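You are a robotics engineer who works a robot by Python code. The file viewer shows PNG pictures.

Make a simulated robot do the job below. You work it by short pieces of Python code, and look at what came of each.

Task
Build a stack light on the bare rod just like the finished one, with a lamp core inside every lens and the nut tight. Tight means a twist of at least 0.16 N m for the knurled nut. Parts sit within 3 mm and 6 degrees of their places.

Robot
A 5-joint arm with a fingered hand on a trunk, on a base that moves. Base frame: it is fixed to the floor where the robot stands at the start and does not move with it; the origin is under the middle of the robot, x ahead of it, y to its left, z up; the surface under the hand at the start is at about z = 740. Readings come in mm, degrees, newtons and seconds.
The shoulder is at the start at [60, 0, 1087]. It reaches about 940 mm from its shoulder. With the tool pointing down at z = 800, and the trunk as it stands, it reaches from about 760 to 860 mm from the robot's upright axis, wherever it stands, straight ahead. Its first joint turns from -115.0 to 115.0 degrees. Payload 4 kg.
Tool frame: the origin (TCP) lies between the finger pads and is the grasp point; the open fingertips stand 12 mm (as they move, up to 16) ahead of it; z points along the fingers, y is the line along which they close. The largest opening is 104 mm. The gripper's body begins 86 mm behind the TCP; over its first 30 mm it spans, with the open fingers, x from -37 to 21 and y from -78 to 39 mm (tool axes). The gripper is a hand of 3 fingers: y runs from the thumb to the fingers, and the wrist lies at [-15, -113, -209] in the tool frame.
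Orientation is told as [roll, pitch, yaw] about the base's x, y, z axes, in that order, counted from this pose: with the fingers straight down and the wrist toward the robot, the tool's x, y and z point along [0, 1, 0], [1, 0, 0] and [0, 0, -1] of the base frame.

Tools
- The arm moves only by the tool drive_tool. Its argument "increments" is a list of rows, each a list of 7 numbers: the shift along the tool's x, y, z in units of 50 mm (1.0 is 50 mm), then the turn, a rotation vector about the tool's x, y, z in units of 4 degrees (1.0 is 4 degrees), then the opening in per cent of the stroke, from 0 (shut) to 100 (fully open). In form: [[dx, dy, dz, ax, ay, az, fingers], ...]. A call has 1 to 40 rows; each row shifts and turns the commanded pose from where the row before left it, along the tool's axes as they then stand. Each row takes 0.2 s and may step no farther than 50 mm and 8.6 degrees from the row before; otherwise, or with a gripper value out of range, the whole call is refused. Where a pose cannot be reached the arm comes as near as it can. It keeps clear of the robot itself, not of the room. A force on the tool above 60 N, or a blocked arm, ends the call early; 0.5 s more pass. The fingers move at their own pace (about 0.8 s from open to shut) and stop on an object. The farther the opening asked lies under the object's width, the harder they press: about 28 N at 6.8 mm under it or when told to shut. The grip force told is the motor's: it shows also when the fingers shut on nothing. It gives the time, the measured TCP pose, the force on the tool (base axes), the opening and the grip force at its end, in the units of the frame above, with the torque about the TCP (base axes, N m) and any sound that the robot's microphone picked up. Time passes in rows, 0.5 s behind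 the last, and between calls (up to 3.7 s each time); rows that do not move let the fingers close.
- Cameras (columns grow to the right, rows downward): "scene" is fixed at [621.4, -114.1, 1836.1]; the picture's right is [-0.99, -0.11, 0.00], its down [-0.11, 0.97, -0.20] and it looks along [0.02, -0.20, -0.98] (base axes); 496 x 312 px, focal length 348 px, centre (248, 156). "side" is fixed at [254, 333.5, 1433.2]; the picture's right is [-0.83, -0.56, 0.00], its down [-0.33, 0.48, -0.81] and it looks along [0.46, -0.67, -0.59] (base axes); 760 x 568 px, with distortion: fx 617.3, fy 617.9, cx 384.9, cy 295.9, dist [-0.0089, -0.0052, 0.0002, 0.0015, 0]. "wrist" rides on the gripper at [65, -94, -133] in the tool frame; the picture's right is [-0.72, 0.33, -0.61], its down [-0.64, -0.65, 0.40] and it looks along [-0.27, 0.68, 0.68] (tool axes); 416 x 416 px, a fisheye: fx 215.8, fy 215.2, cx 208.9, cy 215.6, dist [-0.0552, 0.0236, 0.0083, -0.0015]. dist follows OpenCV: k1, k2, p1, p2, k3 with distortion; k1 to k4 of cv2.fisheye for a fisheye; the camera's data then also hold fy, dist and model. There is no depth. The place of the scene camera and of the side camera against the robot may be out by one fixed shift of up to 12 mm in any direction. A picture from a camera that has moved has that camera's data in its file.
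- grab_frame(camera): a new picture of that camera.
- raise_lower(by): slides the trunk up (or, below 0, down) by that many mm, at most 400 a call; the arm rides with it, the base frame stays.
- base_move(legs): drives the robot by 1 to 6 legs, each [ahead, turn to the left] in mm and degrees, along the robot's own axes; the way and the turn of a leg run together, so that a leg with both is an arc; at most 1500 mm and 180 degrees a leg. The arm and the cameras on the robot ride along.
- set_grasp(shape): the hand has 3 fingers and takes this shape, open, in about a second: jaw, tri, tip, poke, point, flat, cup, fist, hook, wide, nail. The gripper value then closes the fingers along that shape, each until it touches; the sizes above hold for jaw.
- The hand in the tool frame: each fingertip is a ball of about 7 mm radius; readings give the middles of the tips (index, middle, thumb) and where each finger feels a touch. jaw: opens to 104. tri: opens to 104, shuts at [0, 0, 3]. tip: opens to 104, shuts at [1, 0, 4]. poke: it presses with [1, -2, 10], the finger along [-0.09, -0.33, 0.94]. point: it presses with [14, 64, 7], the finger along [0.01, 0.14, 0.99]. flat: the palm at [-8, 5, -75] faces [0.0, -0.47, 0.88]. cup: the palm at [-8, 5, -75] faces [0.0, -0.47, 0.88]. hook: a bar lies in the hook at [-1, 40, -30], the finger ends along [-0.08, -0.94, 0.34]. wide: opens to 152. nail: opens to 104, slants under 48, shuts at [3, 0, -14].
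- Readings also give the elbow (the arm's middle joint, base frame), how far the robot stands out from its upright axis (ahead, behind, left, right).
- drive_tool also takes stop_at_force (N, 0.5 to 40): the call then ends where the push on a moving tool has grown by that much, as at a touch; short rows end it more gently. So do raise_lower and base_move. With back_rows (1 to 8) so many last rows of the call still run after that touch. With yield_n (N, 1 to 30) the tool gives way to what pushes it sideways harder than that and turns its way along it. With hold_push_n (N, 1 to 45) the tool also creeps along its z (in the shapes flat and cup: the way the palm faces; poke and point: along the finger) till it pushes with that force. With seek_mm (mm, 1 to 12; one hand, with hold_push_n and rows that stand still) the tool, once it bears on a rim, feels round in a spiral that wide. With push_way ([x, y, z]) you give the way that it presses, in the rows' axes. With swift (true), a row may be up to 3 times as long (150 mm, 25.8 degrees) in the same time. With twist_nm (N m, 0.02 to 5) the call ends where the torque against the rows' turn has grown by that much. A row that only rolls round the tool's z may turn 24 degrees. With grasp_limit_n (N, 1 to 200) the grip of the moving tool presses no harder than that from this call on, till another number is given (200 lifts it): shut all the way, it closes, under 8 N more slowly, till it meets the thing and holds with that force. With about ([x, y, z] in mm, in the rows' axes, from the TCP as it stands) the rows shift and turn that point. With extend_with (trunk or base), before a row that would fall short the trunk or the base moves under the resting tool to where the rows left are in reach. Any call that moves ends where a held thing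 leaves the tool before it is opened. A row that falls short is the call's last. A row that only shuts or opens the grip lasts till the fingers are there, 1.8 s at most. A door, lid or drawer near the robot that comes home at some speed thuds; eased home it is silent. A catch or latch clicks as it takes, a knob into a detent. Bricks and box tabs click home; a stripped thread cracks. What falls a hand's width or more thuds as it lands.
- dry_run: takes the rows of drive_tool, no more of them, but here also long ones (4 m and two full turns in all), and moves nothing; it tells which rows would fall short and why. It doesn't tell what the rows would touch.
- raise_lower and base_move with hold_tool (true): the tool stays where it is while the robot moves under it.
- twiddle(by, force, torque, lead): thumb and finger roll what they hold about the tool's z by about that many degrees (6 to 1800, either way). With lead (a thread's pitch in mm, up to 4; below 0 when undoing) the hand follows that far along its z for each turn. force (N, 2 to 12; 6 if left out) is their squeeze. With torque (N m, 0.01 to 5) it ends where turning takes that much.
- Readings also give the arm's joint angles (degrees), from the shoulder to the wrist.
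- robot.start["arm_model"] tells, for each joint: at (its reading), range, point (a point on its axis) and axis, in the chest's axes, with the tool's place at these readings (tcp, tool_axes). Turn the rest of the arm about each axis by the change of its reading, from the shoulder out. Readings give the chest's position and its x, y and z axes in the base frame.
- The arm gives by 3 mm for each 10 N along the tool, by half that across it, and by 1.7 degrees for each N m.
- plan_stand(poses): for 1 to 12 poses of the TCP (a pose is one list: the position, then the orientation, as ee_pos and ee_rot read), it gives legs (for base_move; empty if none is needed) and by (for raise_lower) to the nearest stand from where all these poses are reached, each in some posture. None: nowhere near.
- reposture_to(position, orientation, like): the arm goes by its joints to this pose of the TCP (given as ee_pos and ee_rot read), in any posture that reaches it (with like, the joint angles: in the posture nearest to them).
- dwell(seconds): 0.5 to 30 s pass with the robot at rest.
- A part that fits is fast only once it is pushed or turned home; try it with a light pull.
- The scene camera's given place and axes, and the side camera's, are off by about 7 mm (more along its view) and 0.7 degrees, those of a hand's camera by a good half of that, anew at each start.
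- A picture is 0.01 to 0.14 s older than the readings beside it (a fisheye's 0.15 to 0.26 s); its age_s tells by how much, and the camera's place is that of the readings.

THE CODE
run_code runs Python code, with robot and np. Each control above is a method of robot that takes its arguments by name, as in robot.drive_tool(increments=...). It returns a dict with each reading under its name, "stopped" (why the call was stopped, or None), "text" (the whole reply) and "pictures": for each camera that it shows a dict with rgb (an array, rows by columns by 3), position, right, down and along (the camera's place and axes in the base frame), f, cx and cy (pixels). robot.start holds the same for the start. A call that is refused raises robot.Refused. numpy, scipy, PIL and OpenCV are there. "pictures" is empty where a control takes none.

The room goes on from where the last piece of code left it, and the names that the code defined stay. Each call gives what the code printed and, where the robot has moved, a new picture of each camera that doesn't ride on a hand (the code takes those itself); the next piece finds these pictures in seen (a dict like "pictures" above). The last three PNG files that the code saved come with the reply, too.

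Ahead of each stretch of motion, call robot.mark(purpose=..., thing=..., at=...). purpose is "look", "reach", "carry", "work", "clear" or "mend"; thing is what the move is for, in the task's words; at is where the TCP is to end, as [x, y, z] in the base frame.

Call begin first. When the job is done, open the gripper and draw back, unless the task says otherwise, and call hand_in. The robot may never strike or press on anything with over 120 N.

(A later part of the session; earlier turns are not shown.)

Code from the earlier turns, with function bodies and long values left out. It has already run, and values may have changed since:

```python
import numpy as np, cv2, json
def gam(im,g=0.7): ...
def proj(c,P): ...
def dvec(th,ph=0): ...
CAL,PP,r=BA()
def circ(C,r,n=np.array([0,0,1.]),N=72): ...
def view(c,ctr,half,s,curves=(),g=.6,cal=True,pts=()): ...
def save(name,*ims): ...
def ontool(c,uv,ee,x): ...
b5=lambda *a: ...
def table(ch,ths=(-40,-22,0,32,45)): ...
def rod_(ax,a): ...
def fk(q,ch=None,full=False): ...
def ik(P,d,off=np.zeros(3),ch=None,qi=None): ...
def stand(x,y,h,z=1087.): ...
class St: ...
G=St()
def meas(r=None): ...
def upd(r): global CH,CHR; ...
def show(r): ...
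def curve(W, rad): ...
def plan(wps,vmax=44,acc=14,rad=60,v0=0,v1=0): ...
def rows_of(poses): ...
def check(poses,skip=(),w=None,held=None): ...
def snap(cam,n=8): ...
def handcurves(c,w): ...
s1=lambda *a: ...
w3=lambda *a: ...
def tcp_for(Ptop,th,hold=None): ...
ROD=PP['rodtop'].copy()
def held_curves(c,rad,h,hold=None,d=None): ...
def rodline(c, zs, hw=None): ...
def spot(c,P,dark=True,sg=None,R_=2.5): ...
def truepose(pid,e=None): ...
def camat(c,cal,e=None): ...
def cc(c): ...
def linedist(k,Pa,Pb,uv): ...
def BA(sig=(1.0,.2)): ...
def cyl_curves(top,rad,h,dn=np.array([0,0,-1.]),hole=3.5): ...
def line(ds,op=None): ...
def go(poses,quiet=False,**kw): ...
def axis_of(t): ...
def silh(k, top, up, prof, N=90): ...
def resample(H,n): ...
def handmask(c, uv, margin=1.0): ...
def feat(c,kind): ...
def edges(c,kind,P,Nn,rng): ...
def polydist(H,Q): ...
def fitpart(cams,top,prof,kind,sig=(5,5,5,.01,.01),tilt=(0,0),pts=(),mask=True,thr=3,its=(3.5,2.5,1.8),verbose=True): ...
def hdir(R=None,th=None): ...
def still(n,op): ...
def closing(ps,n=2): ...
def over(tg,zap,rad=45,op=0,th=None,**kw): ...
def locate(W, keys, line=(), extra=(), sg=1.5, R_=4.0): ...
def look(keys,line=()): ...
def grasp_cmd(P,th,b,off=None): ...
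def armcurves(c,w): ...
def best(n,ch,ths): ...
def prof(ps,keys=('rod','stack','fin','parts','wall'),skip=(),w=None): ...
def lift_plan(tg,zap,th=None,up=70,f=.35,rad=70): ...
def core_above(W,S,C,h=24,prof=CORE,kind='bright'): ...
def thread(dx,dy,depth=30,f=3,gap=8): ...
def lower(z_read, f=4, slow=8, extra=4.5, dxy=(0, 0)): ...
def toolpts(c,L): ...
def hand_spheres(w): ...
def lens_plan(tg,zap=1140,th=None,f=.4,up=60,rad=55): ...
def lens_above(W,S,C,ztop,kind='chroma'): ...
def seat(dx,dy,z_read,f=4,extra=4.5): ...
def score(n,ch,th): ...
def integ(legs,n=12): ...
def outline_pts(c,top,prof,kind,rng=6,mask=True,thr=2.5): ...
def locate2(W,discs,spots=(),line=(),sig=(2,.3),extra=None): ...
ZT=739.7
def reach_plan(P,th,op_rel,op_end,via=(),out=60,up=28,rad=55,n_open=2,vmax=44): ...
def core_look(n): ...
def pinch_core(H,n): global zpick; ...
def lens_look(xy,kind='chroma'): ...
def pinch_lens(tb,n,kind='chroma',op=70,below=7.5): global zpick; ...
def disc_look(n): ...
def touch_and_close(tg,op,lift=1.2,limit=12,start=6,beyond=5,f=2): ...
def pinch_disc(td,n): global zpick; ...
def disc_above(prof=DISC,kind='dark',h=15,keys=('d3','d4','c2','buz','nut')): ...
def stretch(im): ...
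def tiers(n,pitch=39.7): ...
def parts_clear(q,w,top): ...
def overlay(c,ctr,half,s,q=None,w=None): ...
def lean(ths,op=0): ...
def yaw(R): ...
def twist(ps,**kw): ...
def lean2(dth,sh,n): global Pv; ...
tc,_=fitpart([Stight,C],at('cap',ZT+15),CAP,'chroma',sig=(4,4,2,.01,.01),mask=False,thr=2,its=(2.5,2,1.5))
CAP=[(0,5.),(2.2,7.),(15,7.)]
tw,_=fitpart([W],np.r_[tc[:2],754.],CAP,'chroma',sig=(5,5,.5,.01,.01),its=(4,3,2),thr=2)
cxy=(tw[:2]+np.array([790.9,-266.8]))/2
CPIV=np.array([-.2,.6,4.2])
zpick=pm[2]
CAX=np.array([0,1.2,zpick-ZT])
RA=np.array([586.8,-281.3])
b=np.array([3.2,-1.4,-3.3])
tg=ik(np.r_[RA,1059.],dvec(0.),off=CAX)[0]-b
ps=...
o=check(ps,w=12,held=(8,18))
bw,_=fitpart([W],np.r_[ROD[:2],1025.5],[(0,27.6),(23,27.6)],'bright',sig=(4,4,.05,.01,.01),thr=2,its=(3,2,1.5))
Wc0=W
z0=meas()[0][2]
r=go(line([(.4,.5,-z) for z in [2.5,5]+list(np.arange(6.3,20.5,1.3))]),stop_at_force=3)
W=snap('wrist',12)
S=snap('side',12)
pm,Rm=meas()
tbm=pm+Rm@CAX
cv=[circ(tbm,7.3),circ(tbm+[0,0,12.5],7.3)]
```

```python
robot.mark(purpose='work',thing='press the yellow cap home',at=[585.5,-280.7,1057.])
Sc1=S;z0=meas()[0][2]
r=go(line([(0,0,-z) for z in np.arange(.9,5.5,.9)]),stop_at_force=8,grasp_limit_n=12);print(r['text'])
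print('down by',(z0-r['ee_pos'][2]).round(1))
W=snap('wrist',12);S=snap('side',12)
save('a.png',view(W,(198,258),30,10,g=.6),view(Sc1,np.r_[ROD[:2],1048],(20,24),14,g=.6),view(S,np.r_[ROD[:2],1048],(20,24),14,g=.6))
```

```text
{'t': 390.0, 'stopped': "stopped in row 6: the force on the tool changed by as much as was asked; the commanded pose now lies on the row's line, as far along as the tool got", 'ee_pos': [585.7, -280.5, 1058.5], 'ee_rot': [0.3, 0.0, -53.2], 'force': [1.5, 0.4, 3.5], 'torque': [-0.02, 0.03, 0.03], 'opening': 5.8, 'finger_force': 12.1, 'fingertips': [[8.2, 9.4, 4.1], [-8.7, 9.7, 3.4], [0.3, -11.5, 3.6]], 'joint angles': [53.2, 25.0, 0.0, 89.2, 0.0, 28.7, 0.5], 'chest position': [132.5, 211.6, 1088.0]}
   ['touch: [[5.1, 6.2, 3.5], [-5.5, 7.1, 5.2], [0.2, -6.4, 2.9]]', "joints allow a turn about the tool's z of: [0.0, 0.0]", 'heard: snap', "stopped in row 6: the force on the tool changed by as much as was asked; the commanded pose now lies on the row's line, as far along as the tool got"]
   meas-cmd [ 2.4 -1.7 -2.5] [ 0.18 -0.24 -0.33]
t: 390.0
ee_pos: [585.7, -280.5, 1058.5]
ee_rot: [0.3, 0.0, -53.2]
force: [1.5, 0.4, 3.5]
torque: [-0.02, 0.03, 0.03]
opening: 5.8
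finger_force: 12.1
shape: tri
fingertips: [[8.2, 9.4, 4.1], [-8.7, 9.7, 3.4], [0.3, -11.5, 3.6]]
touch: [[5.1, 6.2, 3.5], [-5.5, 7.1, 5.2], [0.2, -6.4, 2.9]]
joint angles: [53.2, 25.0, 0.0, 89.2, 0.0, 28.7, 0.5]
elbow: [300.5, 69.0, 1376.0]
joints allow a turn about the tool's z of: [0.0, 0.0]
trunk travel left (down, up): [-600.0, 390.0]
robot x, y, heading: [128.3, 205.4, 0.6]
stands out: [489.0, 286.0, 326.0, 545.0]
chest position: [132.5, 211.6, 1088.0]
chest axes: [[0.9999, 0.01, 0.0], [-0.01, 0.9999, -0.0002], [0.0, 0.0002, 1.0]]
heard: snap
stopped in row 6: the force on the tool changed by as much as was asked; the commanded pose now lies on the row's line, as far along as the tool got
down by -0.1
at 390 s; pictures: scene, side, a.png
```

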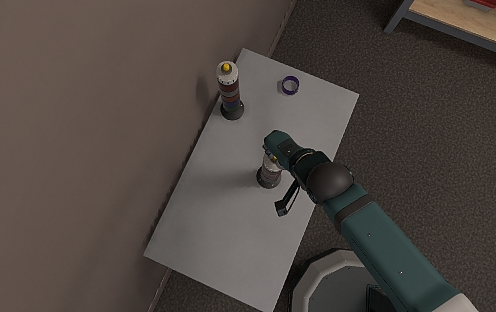

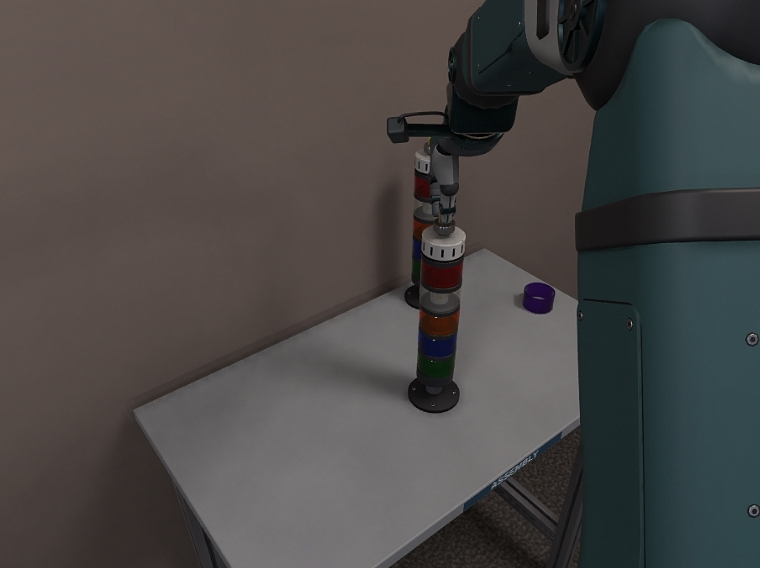

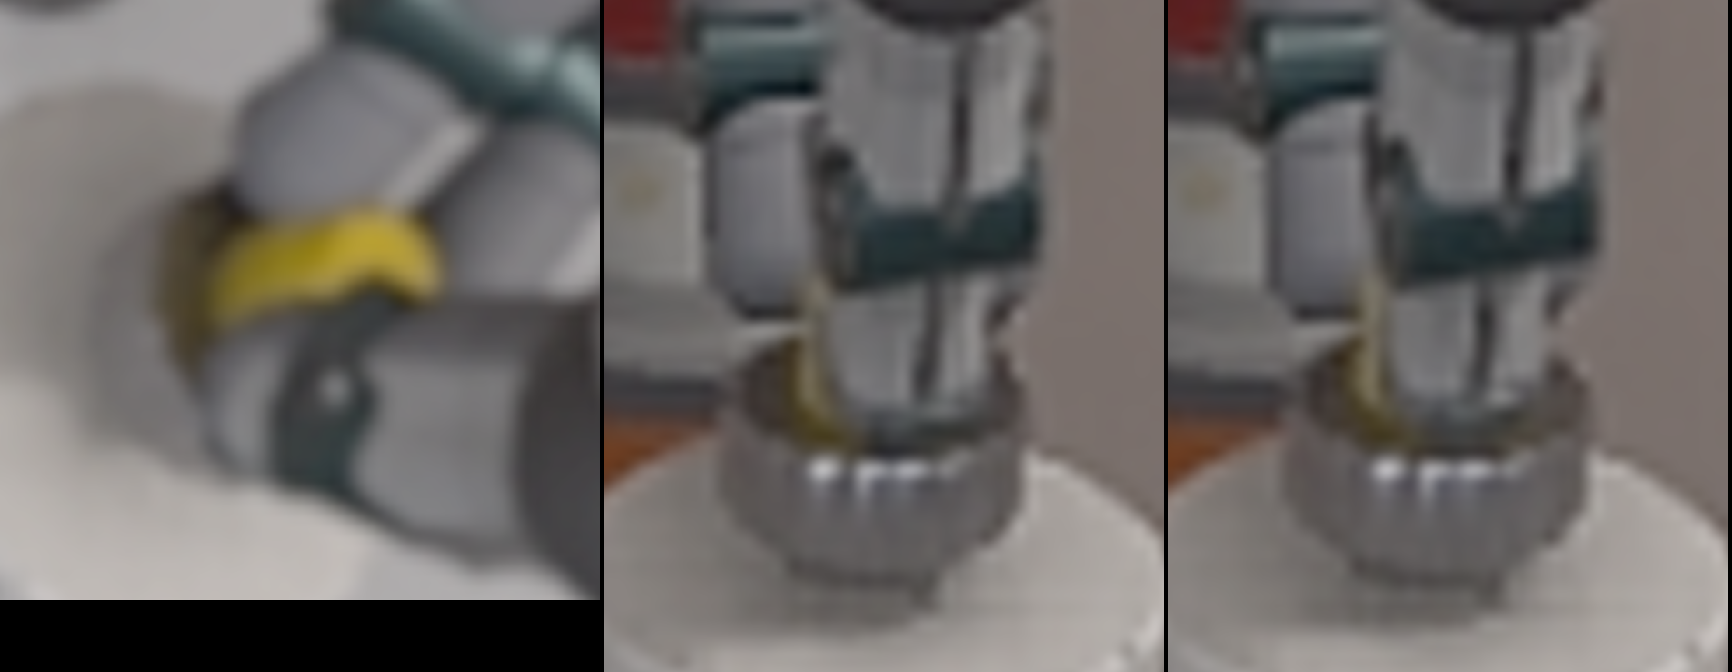

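```python
G.op=45;G.top=1027
end=G.p+[-95,25,80]
ps=still(2,45)+plan([(G.p+[0,0,60],0.,70),(end,0.,100)],rad=35,vmax=36)
check(ps)
robot.mark(purpose='clear',thing='let go of the yellow cap and draw back',at=[float(x) for x in end+b])
r=go(ps);print(r['text'][-120:])
S=snap('side',20);C=snap('scene',20);W=snap('wrist',12)
def rect(c,xy,z0=735,z1=1075,hw=42,s=2.8):
    # the stack seen as an upright strip: each row is the front face at that height
    k=cc(c);d=np.array(k['position'])[:2]-xy;d/=np.linalg.norm(d);a=np.array([-d[1],d[0]])
    zs=np.arange(z1,z0,-1/s);us=np.arange(-hw,hw,1/s);U,Z=np.meshgrid(us,zs)
    P=np.stack([xy[0]+a[0]*U+d[0]*27,xy[1]+a[1]*U+d[1]*27,Z],-1).reshape(-1,3)
    uv=proj(k,P).reshape(*U.shape,2).astype(np.float32)
    return cv2.remap(gam(c['rgb'],.65),uv[...,0],uv[...,1],cv2.INTER_CUBIC)
fin=PP['fin']
save('a.png',rect(S,ROD[:2],z1=1095),rect(S,fin[:2],z1=1095),view(S,np.r_[ROD[:2],1035],(27,34),10,g=.7),view(S,np.r_[fin[:2],1035],(21,27),12.7,g=.7))
save('b.png',view(W,(208,208),208,2.2,g=.6),view(C,(255,170),(115,135),3.4,g=.7))
```

```text
9 rows {'rod': (19, 0), 'fin': (192, 1), 'wall': (226, 1), 'stack': (22, 1), 'parts': (381, 1)} maxrot 0.52
{'t': 393.3, 'stopped': None, 'ee_pos': [491.1, -255.5, 1135.6], 'ee_rot': [0.3, -0.2, -59.3], 'force': [0.3, -1.0, 1.0], 'torque': [-0.02, 0.06, -0.02], 'opening': 101.8, 'finger_force': 0.0, 'fingertips': [[9.8, 58.8, 2.6], [-8.7, 57.9, 4.1], [-0.6, -59.7, 1.7]], 'joint angles': [59.5, 8.9, 0.0, 98.5, 0.0, 35.4, 0.4], 'chest position': [132.6, 211.1, 1088.0]}
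   ["joints allow a turn about the tool's z of: [0.0, 0.0]"]
   meas-cmd [ 2.8 -1.7 -5.4] [-0.02 -0.36 -0.13]
st position: [132.6, 211.1, 1088.0]
chest axes: [[1.0, 0.0099, -0.0002], [-0.0099, 1.0, 0.0002], [0.0002, -0.0002, 1.0]]
at 393 s; pictures: scene, side, a.png, b.png
```

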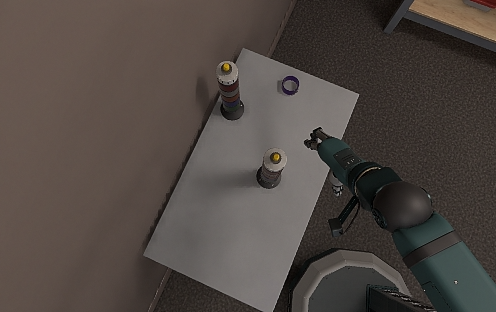

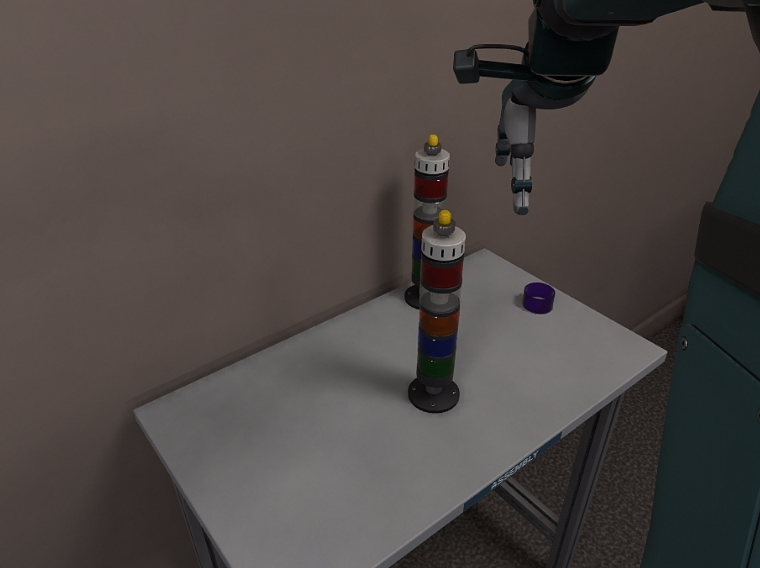

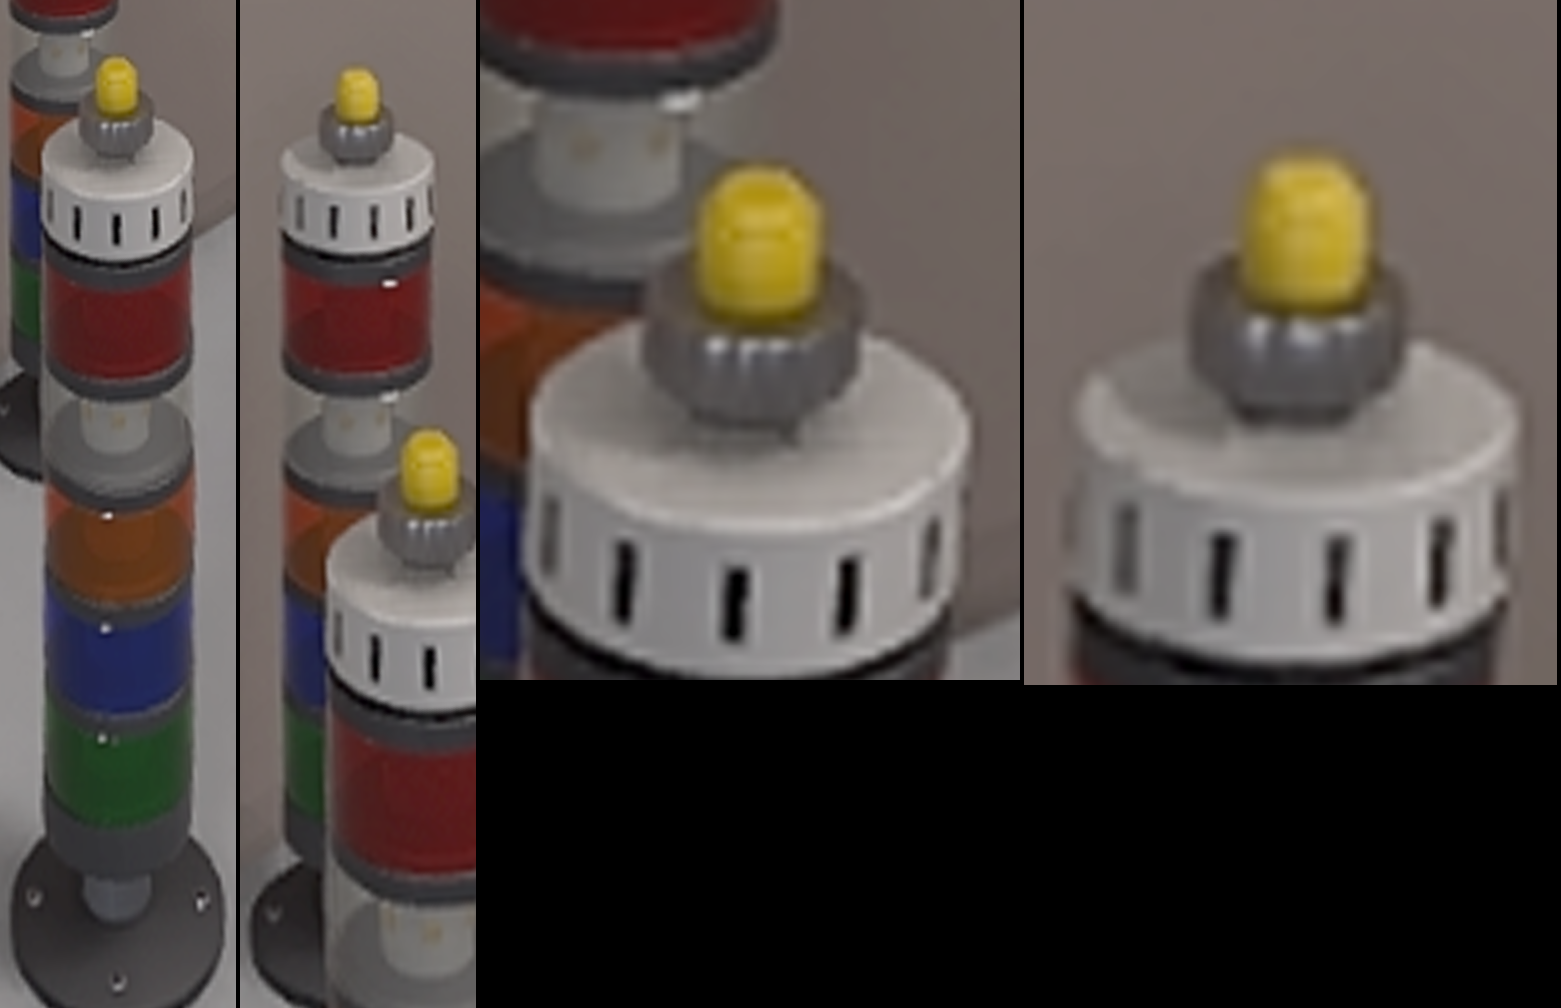

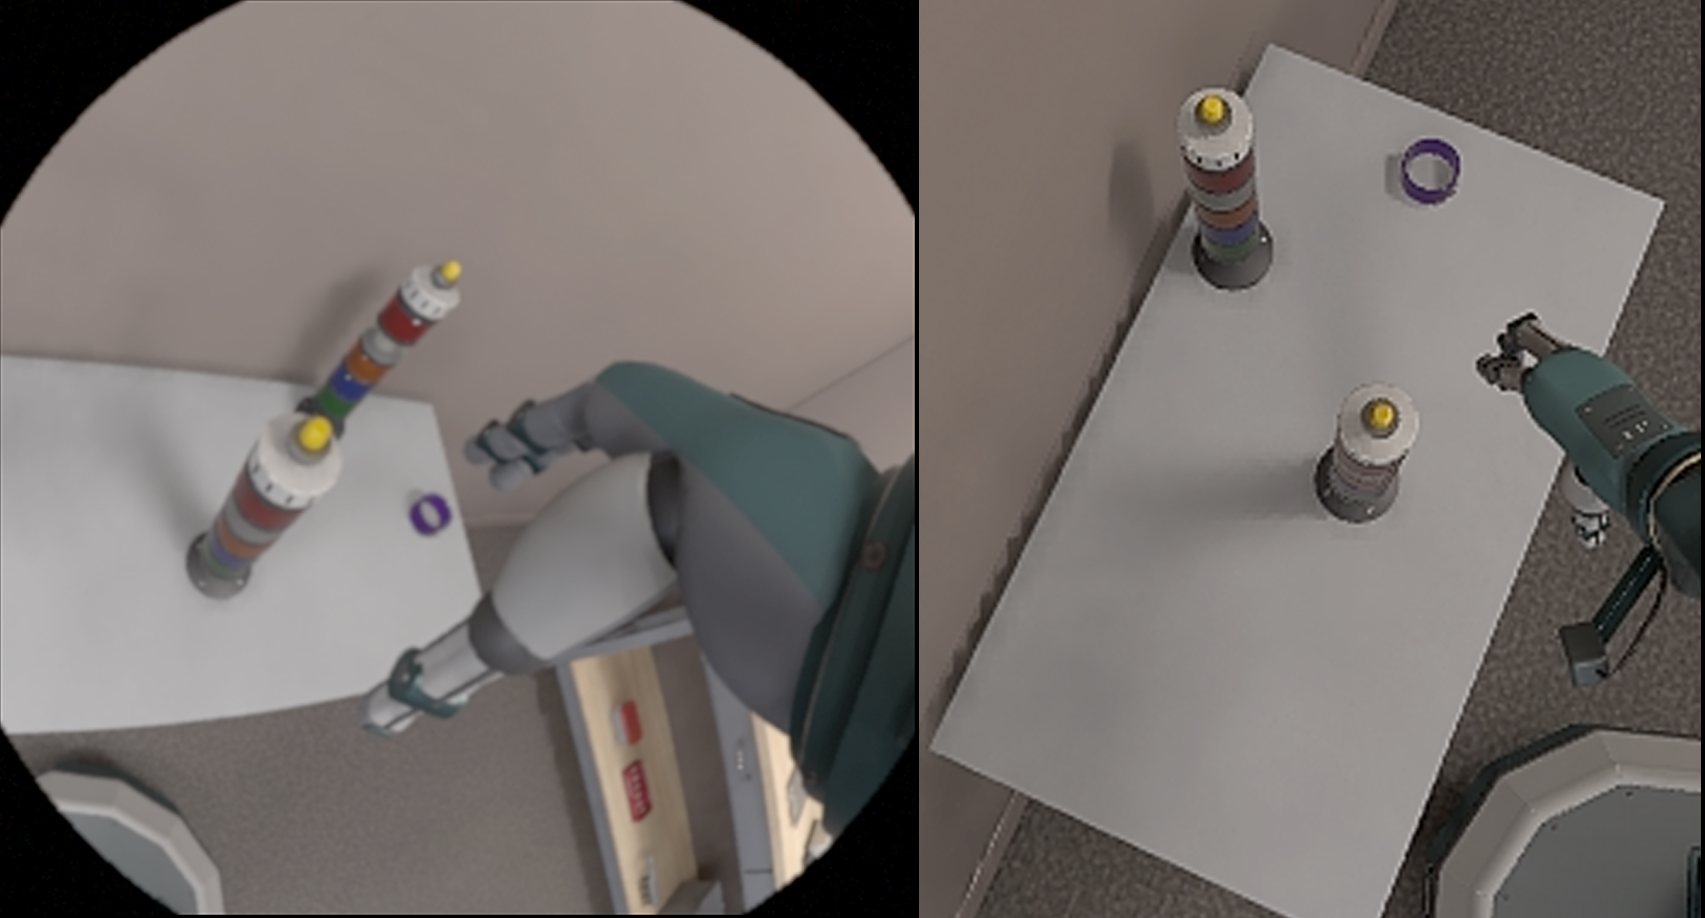

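```python
for n,xy in (('new',ROD[:2]),('finished',fin[:2])):
    print(n)
    t1,_=fitpart([S,C],np.r_[xy,1057.5],CAP,'chroma',sig=(2,2,3,.01,.01),mask=False,thr=2,its=(2.5,2,1.5))
    t2,_=fitpart([S,C],np.r_[xy,1025.5],[(0,27.6),(23,27.6)],'bright',sig=(2,2,3,.01,.01),mask=False,thr=2,its=(2.5,2,1.5))
    print('  cap above buzzer',(t1-t2).round(1))
p0=robot.start['pictures']['scene']['rgb']
save('a.png',cv2.resize(p0[30:,130:380],None,fx=3,fy=3,interpolation=cv2.INTER_CUBIC),cv2.resize(np.clip(C['rgb'],0,255).astype(np.uint8)[30:,130:380],None,fx=3,fy=3,interpolation=cv2.INTER_CUBIC))
```

```text
new
top [ 586.4 -279.4 1058.2] tilt [-0.  0.] edge bias [1.19 0.96] n [80, 79] sd [0.21 0.37 0.28 0.01 0.01] cost 42.4
top [ 586.7 -280.2 1025.6] tilt [ 0. -0.] edge bias [-0.08 -0.3 ] n [67, 74] sd [0.2  0.29 0.26 0.01 0.01] cost 31.1
  cap above buzzer [-0.3  0.7 32.5]
finished
top [ 729.4 -492.3 1057.8] tilt [-0. -0.] edge bias [0.88 1.  ] n [80, 79] sd [0.21 0.32 0.24 0.01 0.01] cost 22.3
top [ 730. -493. 1027.] tilt [-0.  0.] edge bias [-0.11  0.05] n [62, 67] sd [0.25 0.32 0.3  0.01 0.01] cost 20.2
  cap above buzzer [-0.6  0.7 30.9]
at 393 s; pictures: a.png
```

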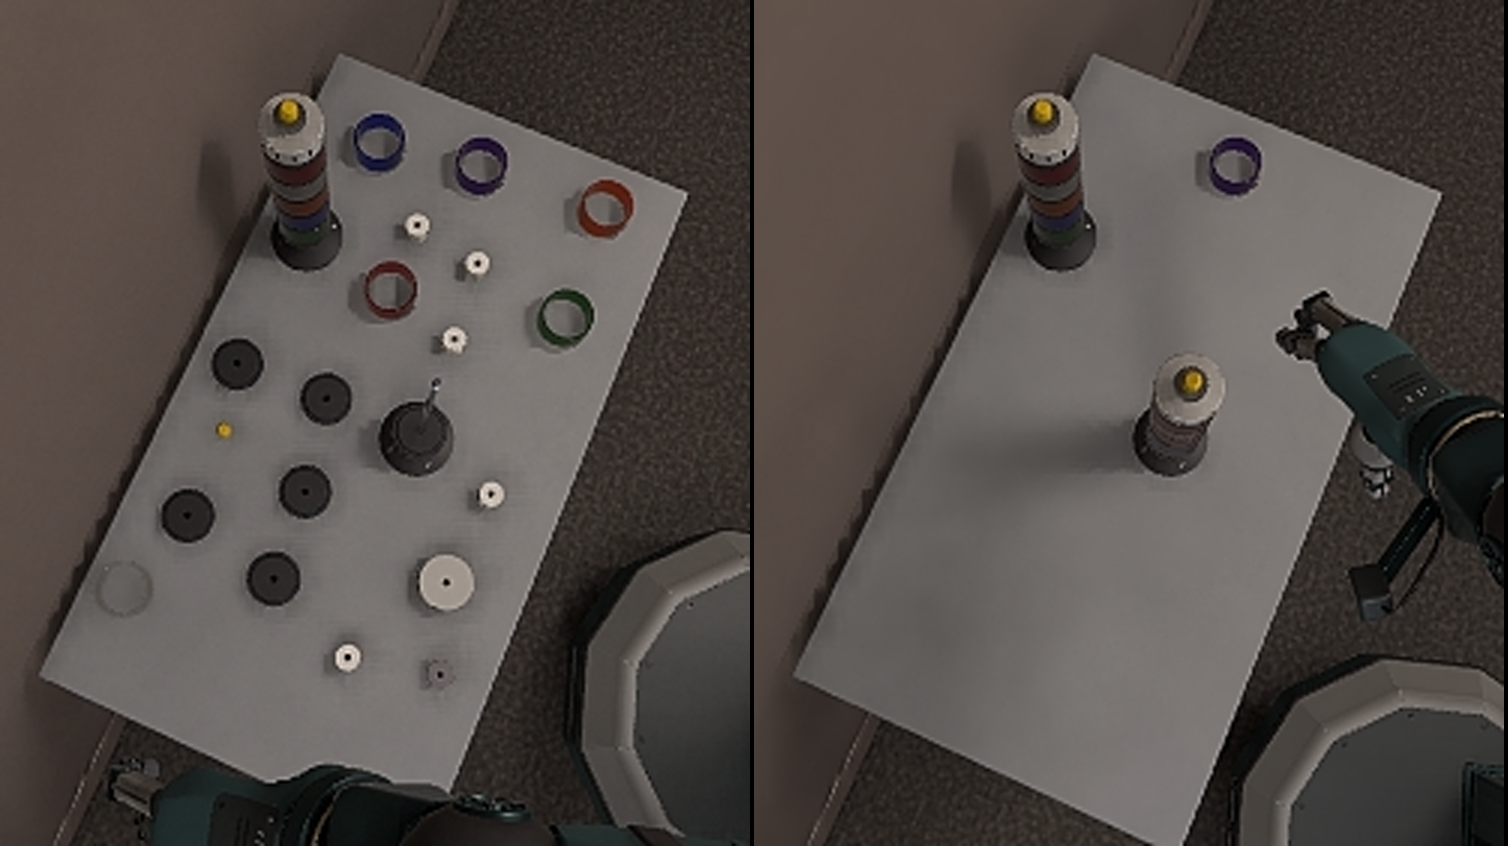

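Request:
hand_in()

```text
Handed in.
```

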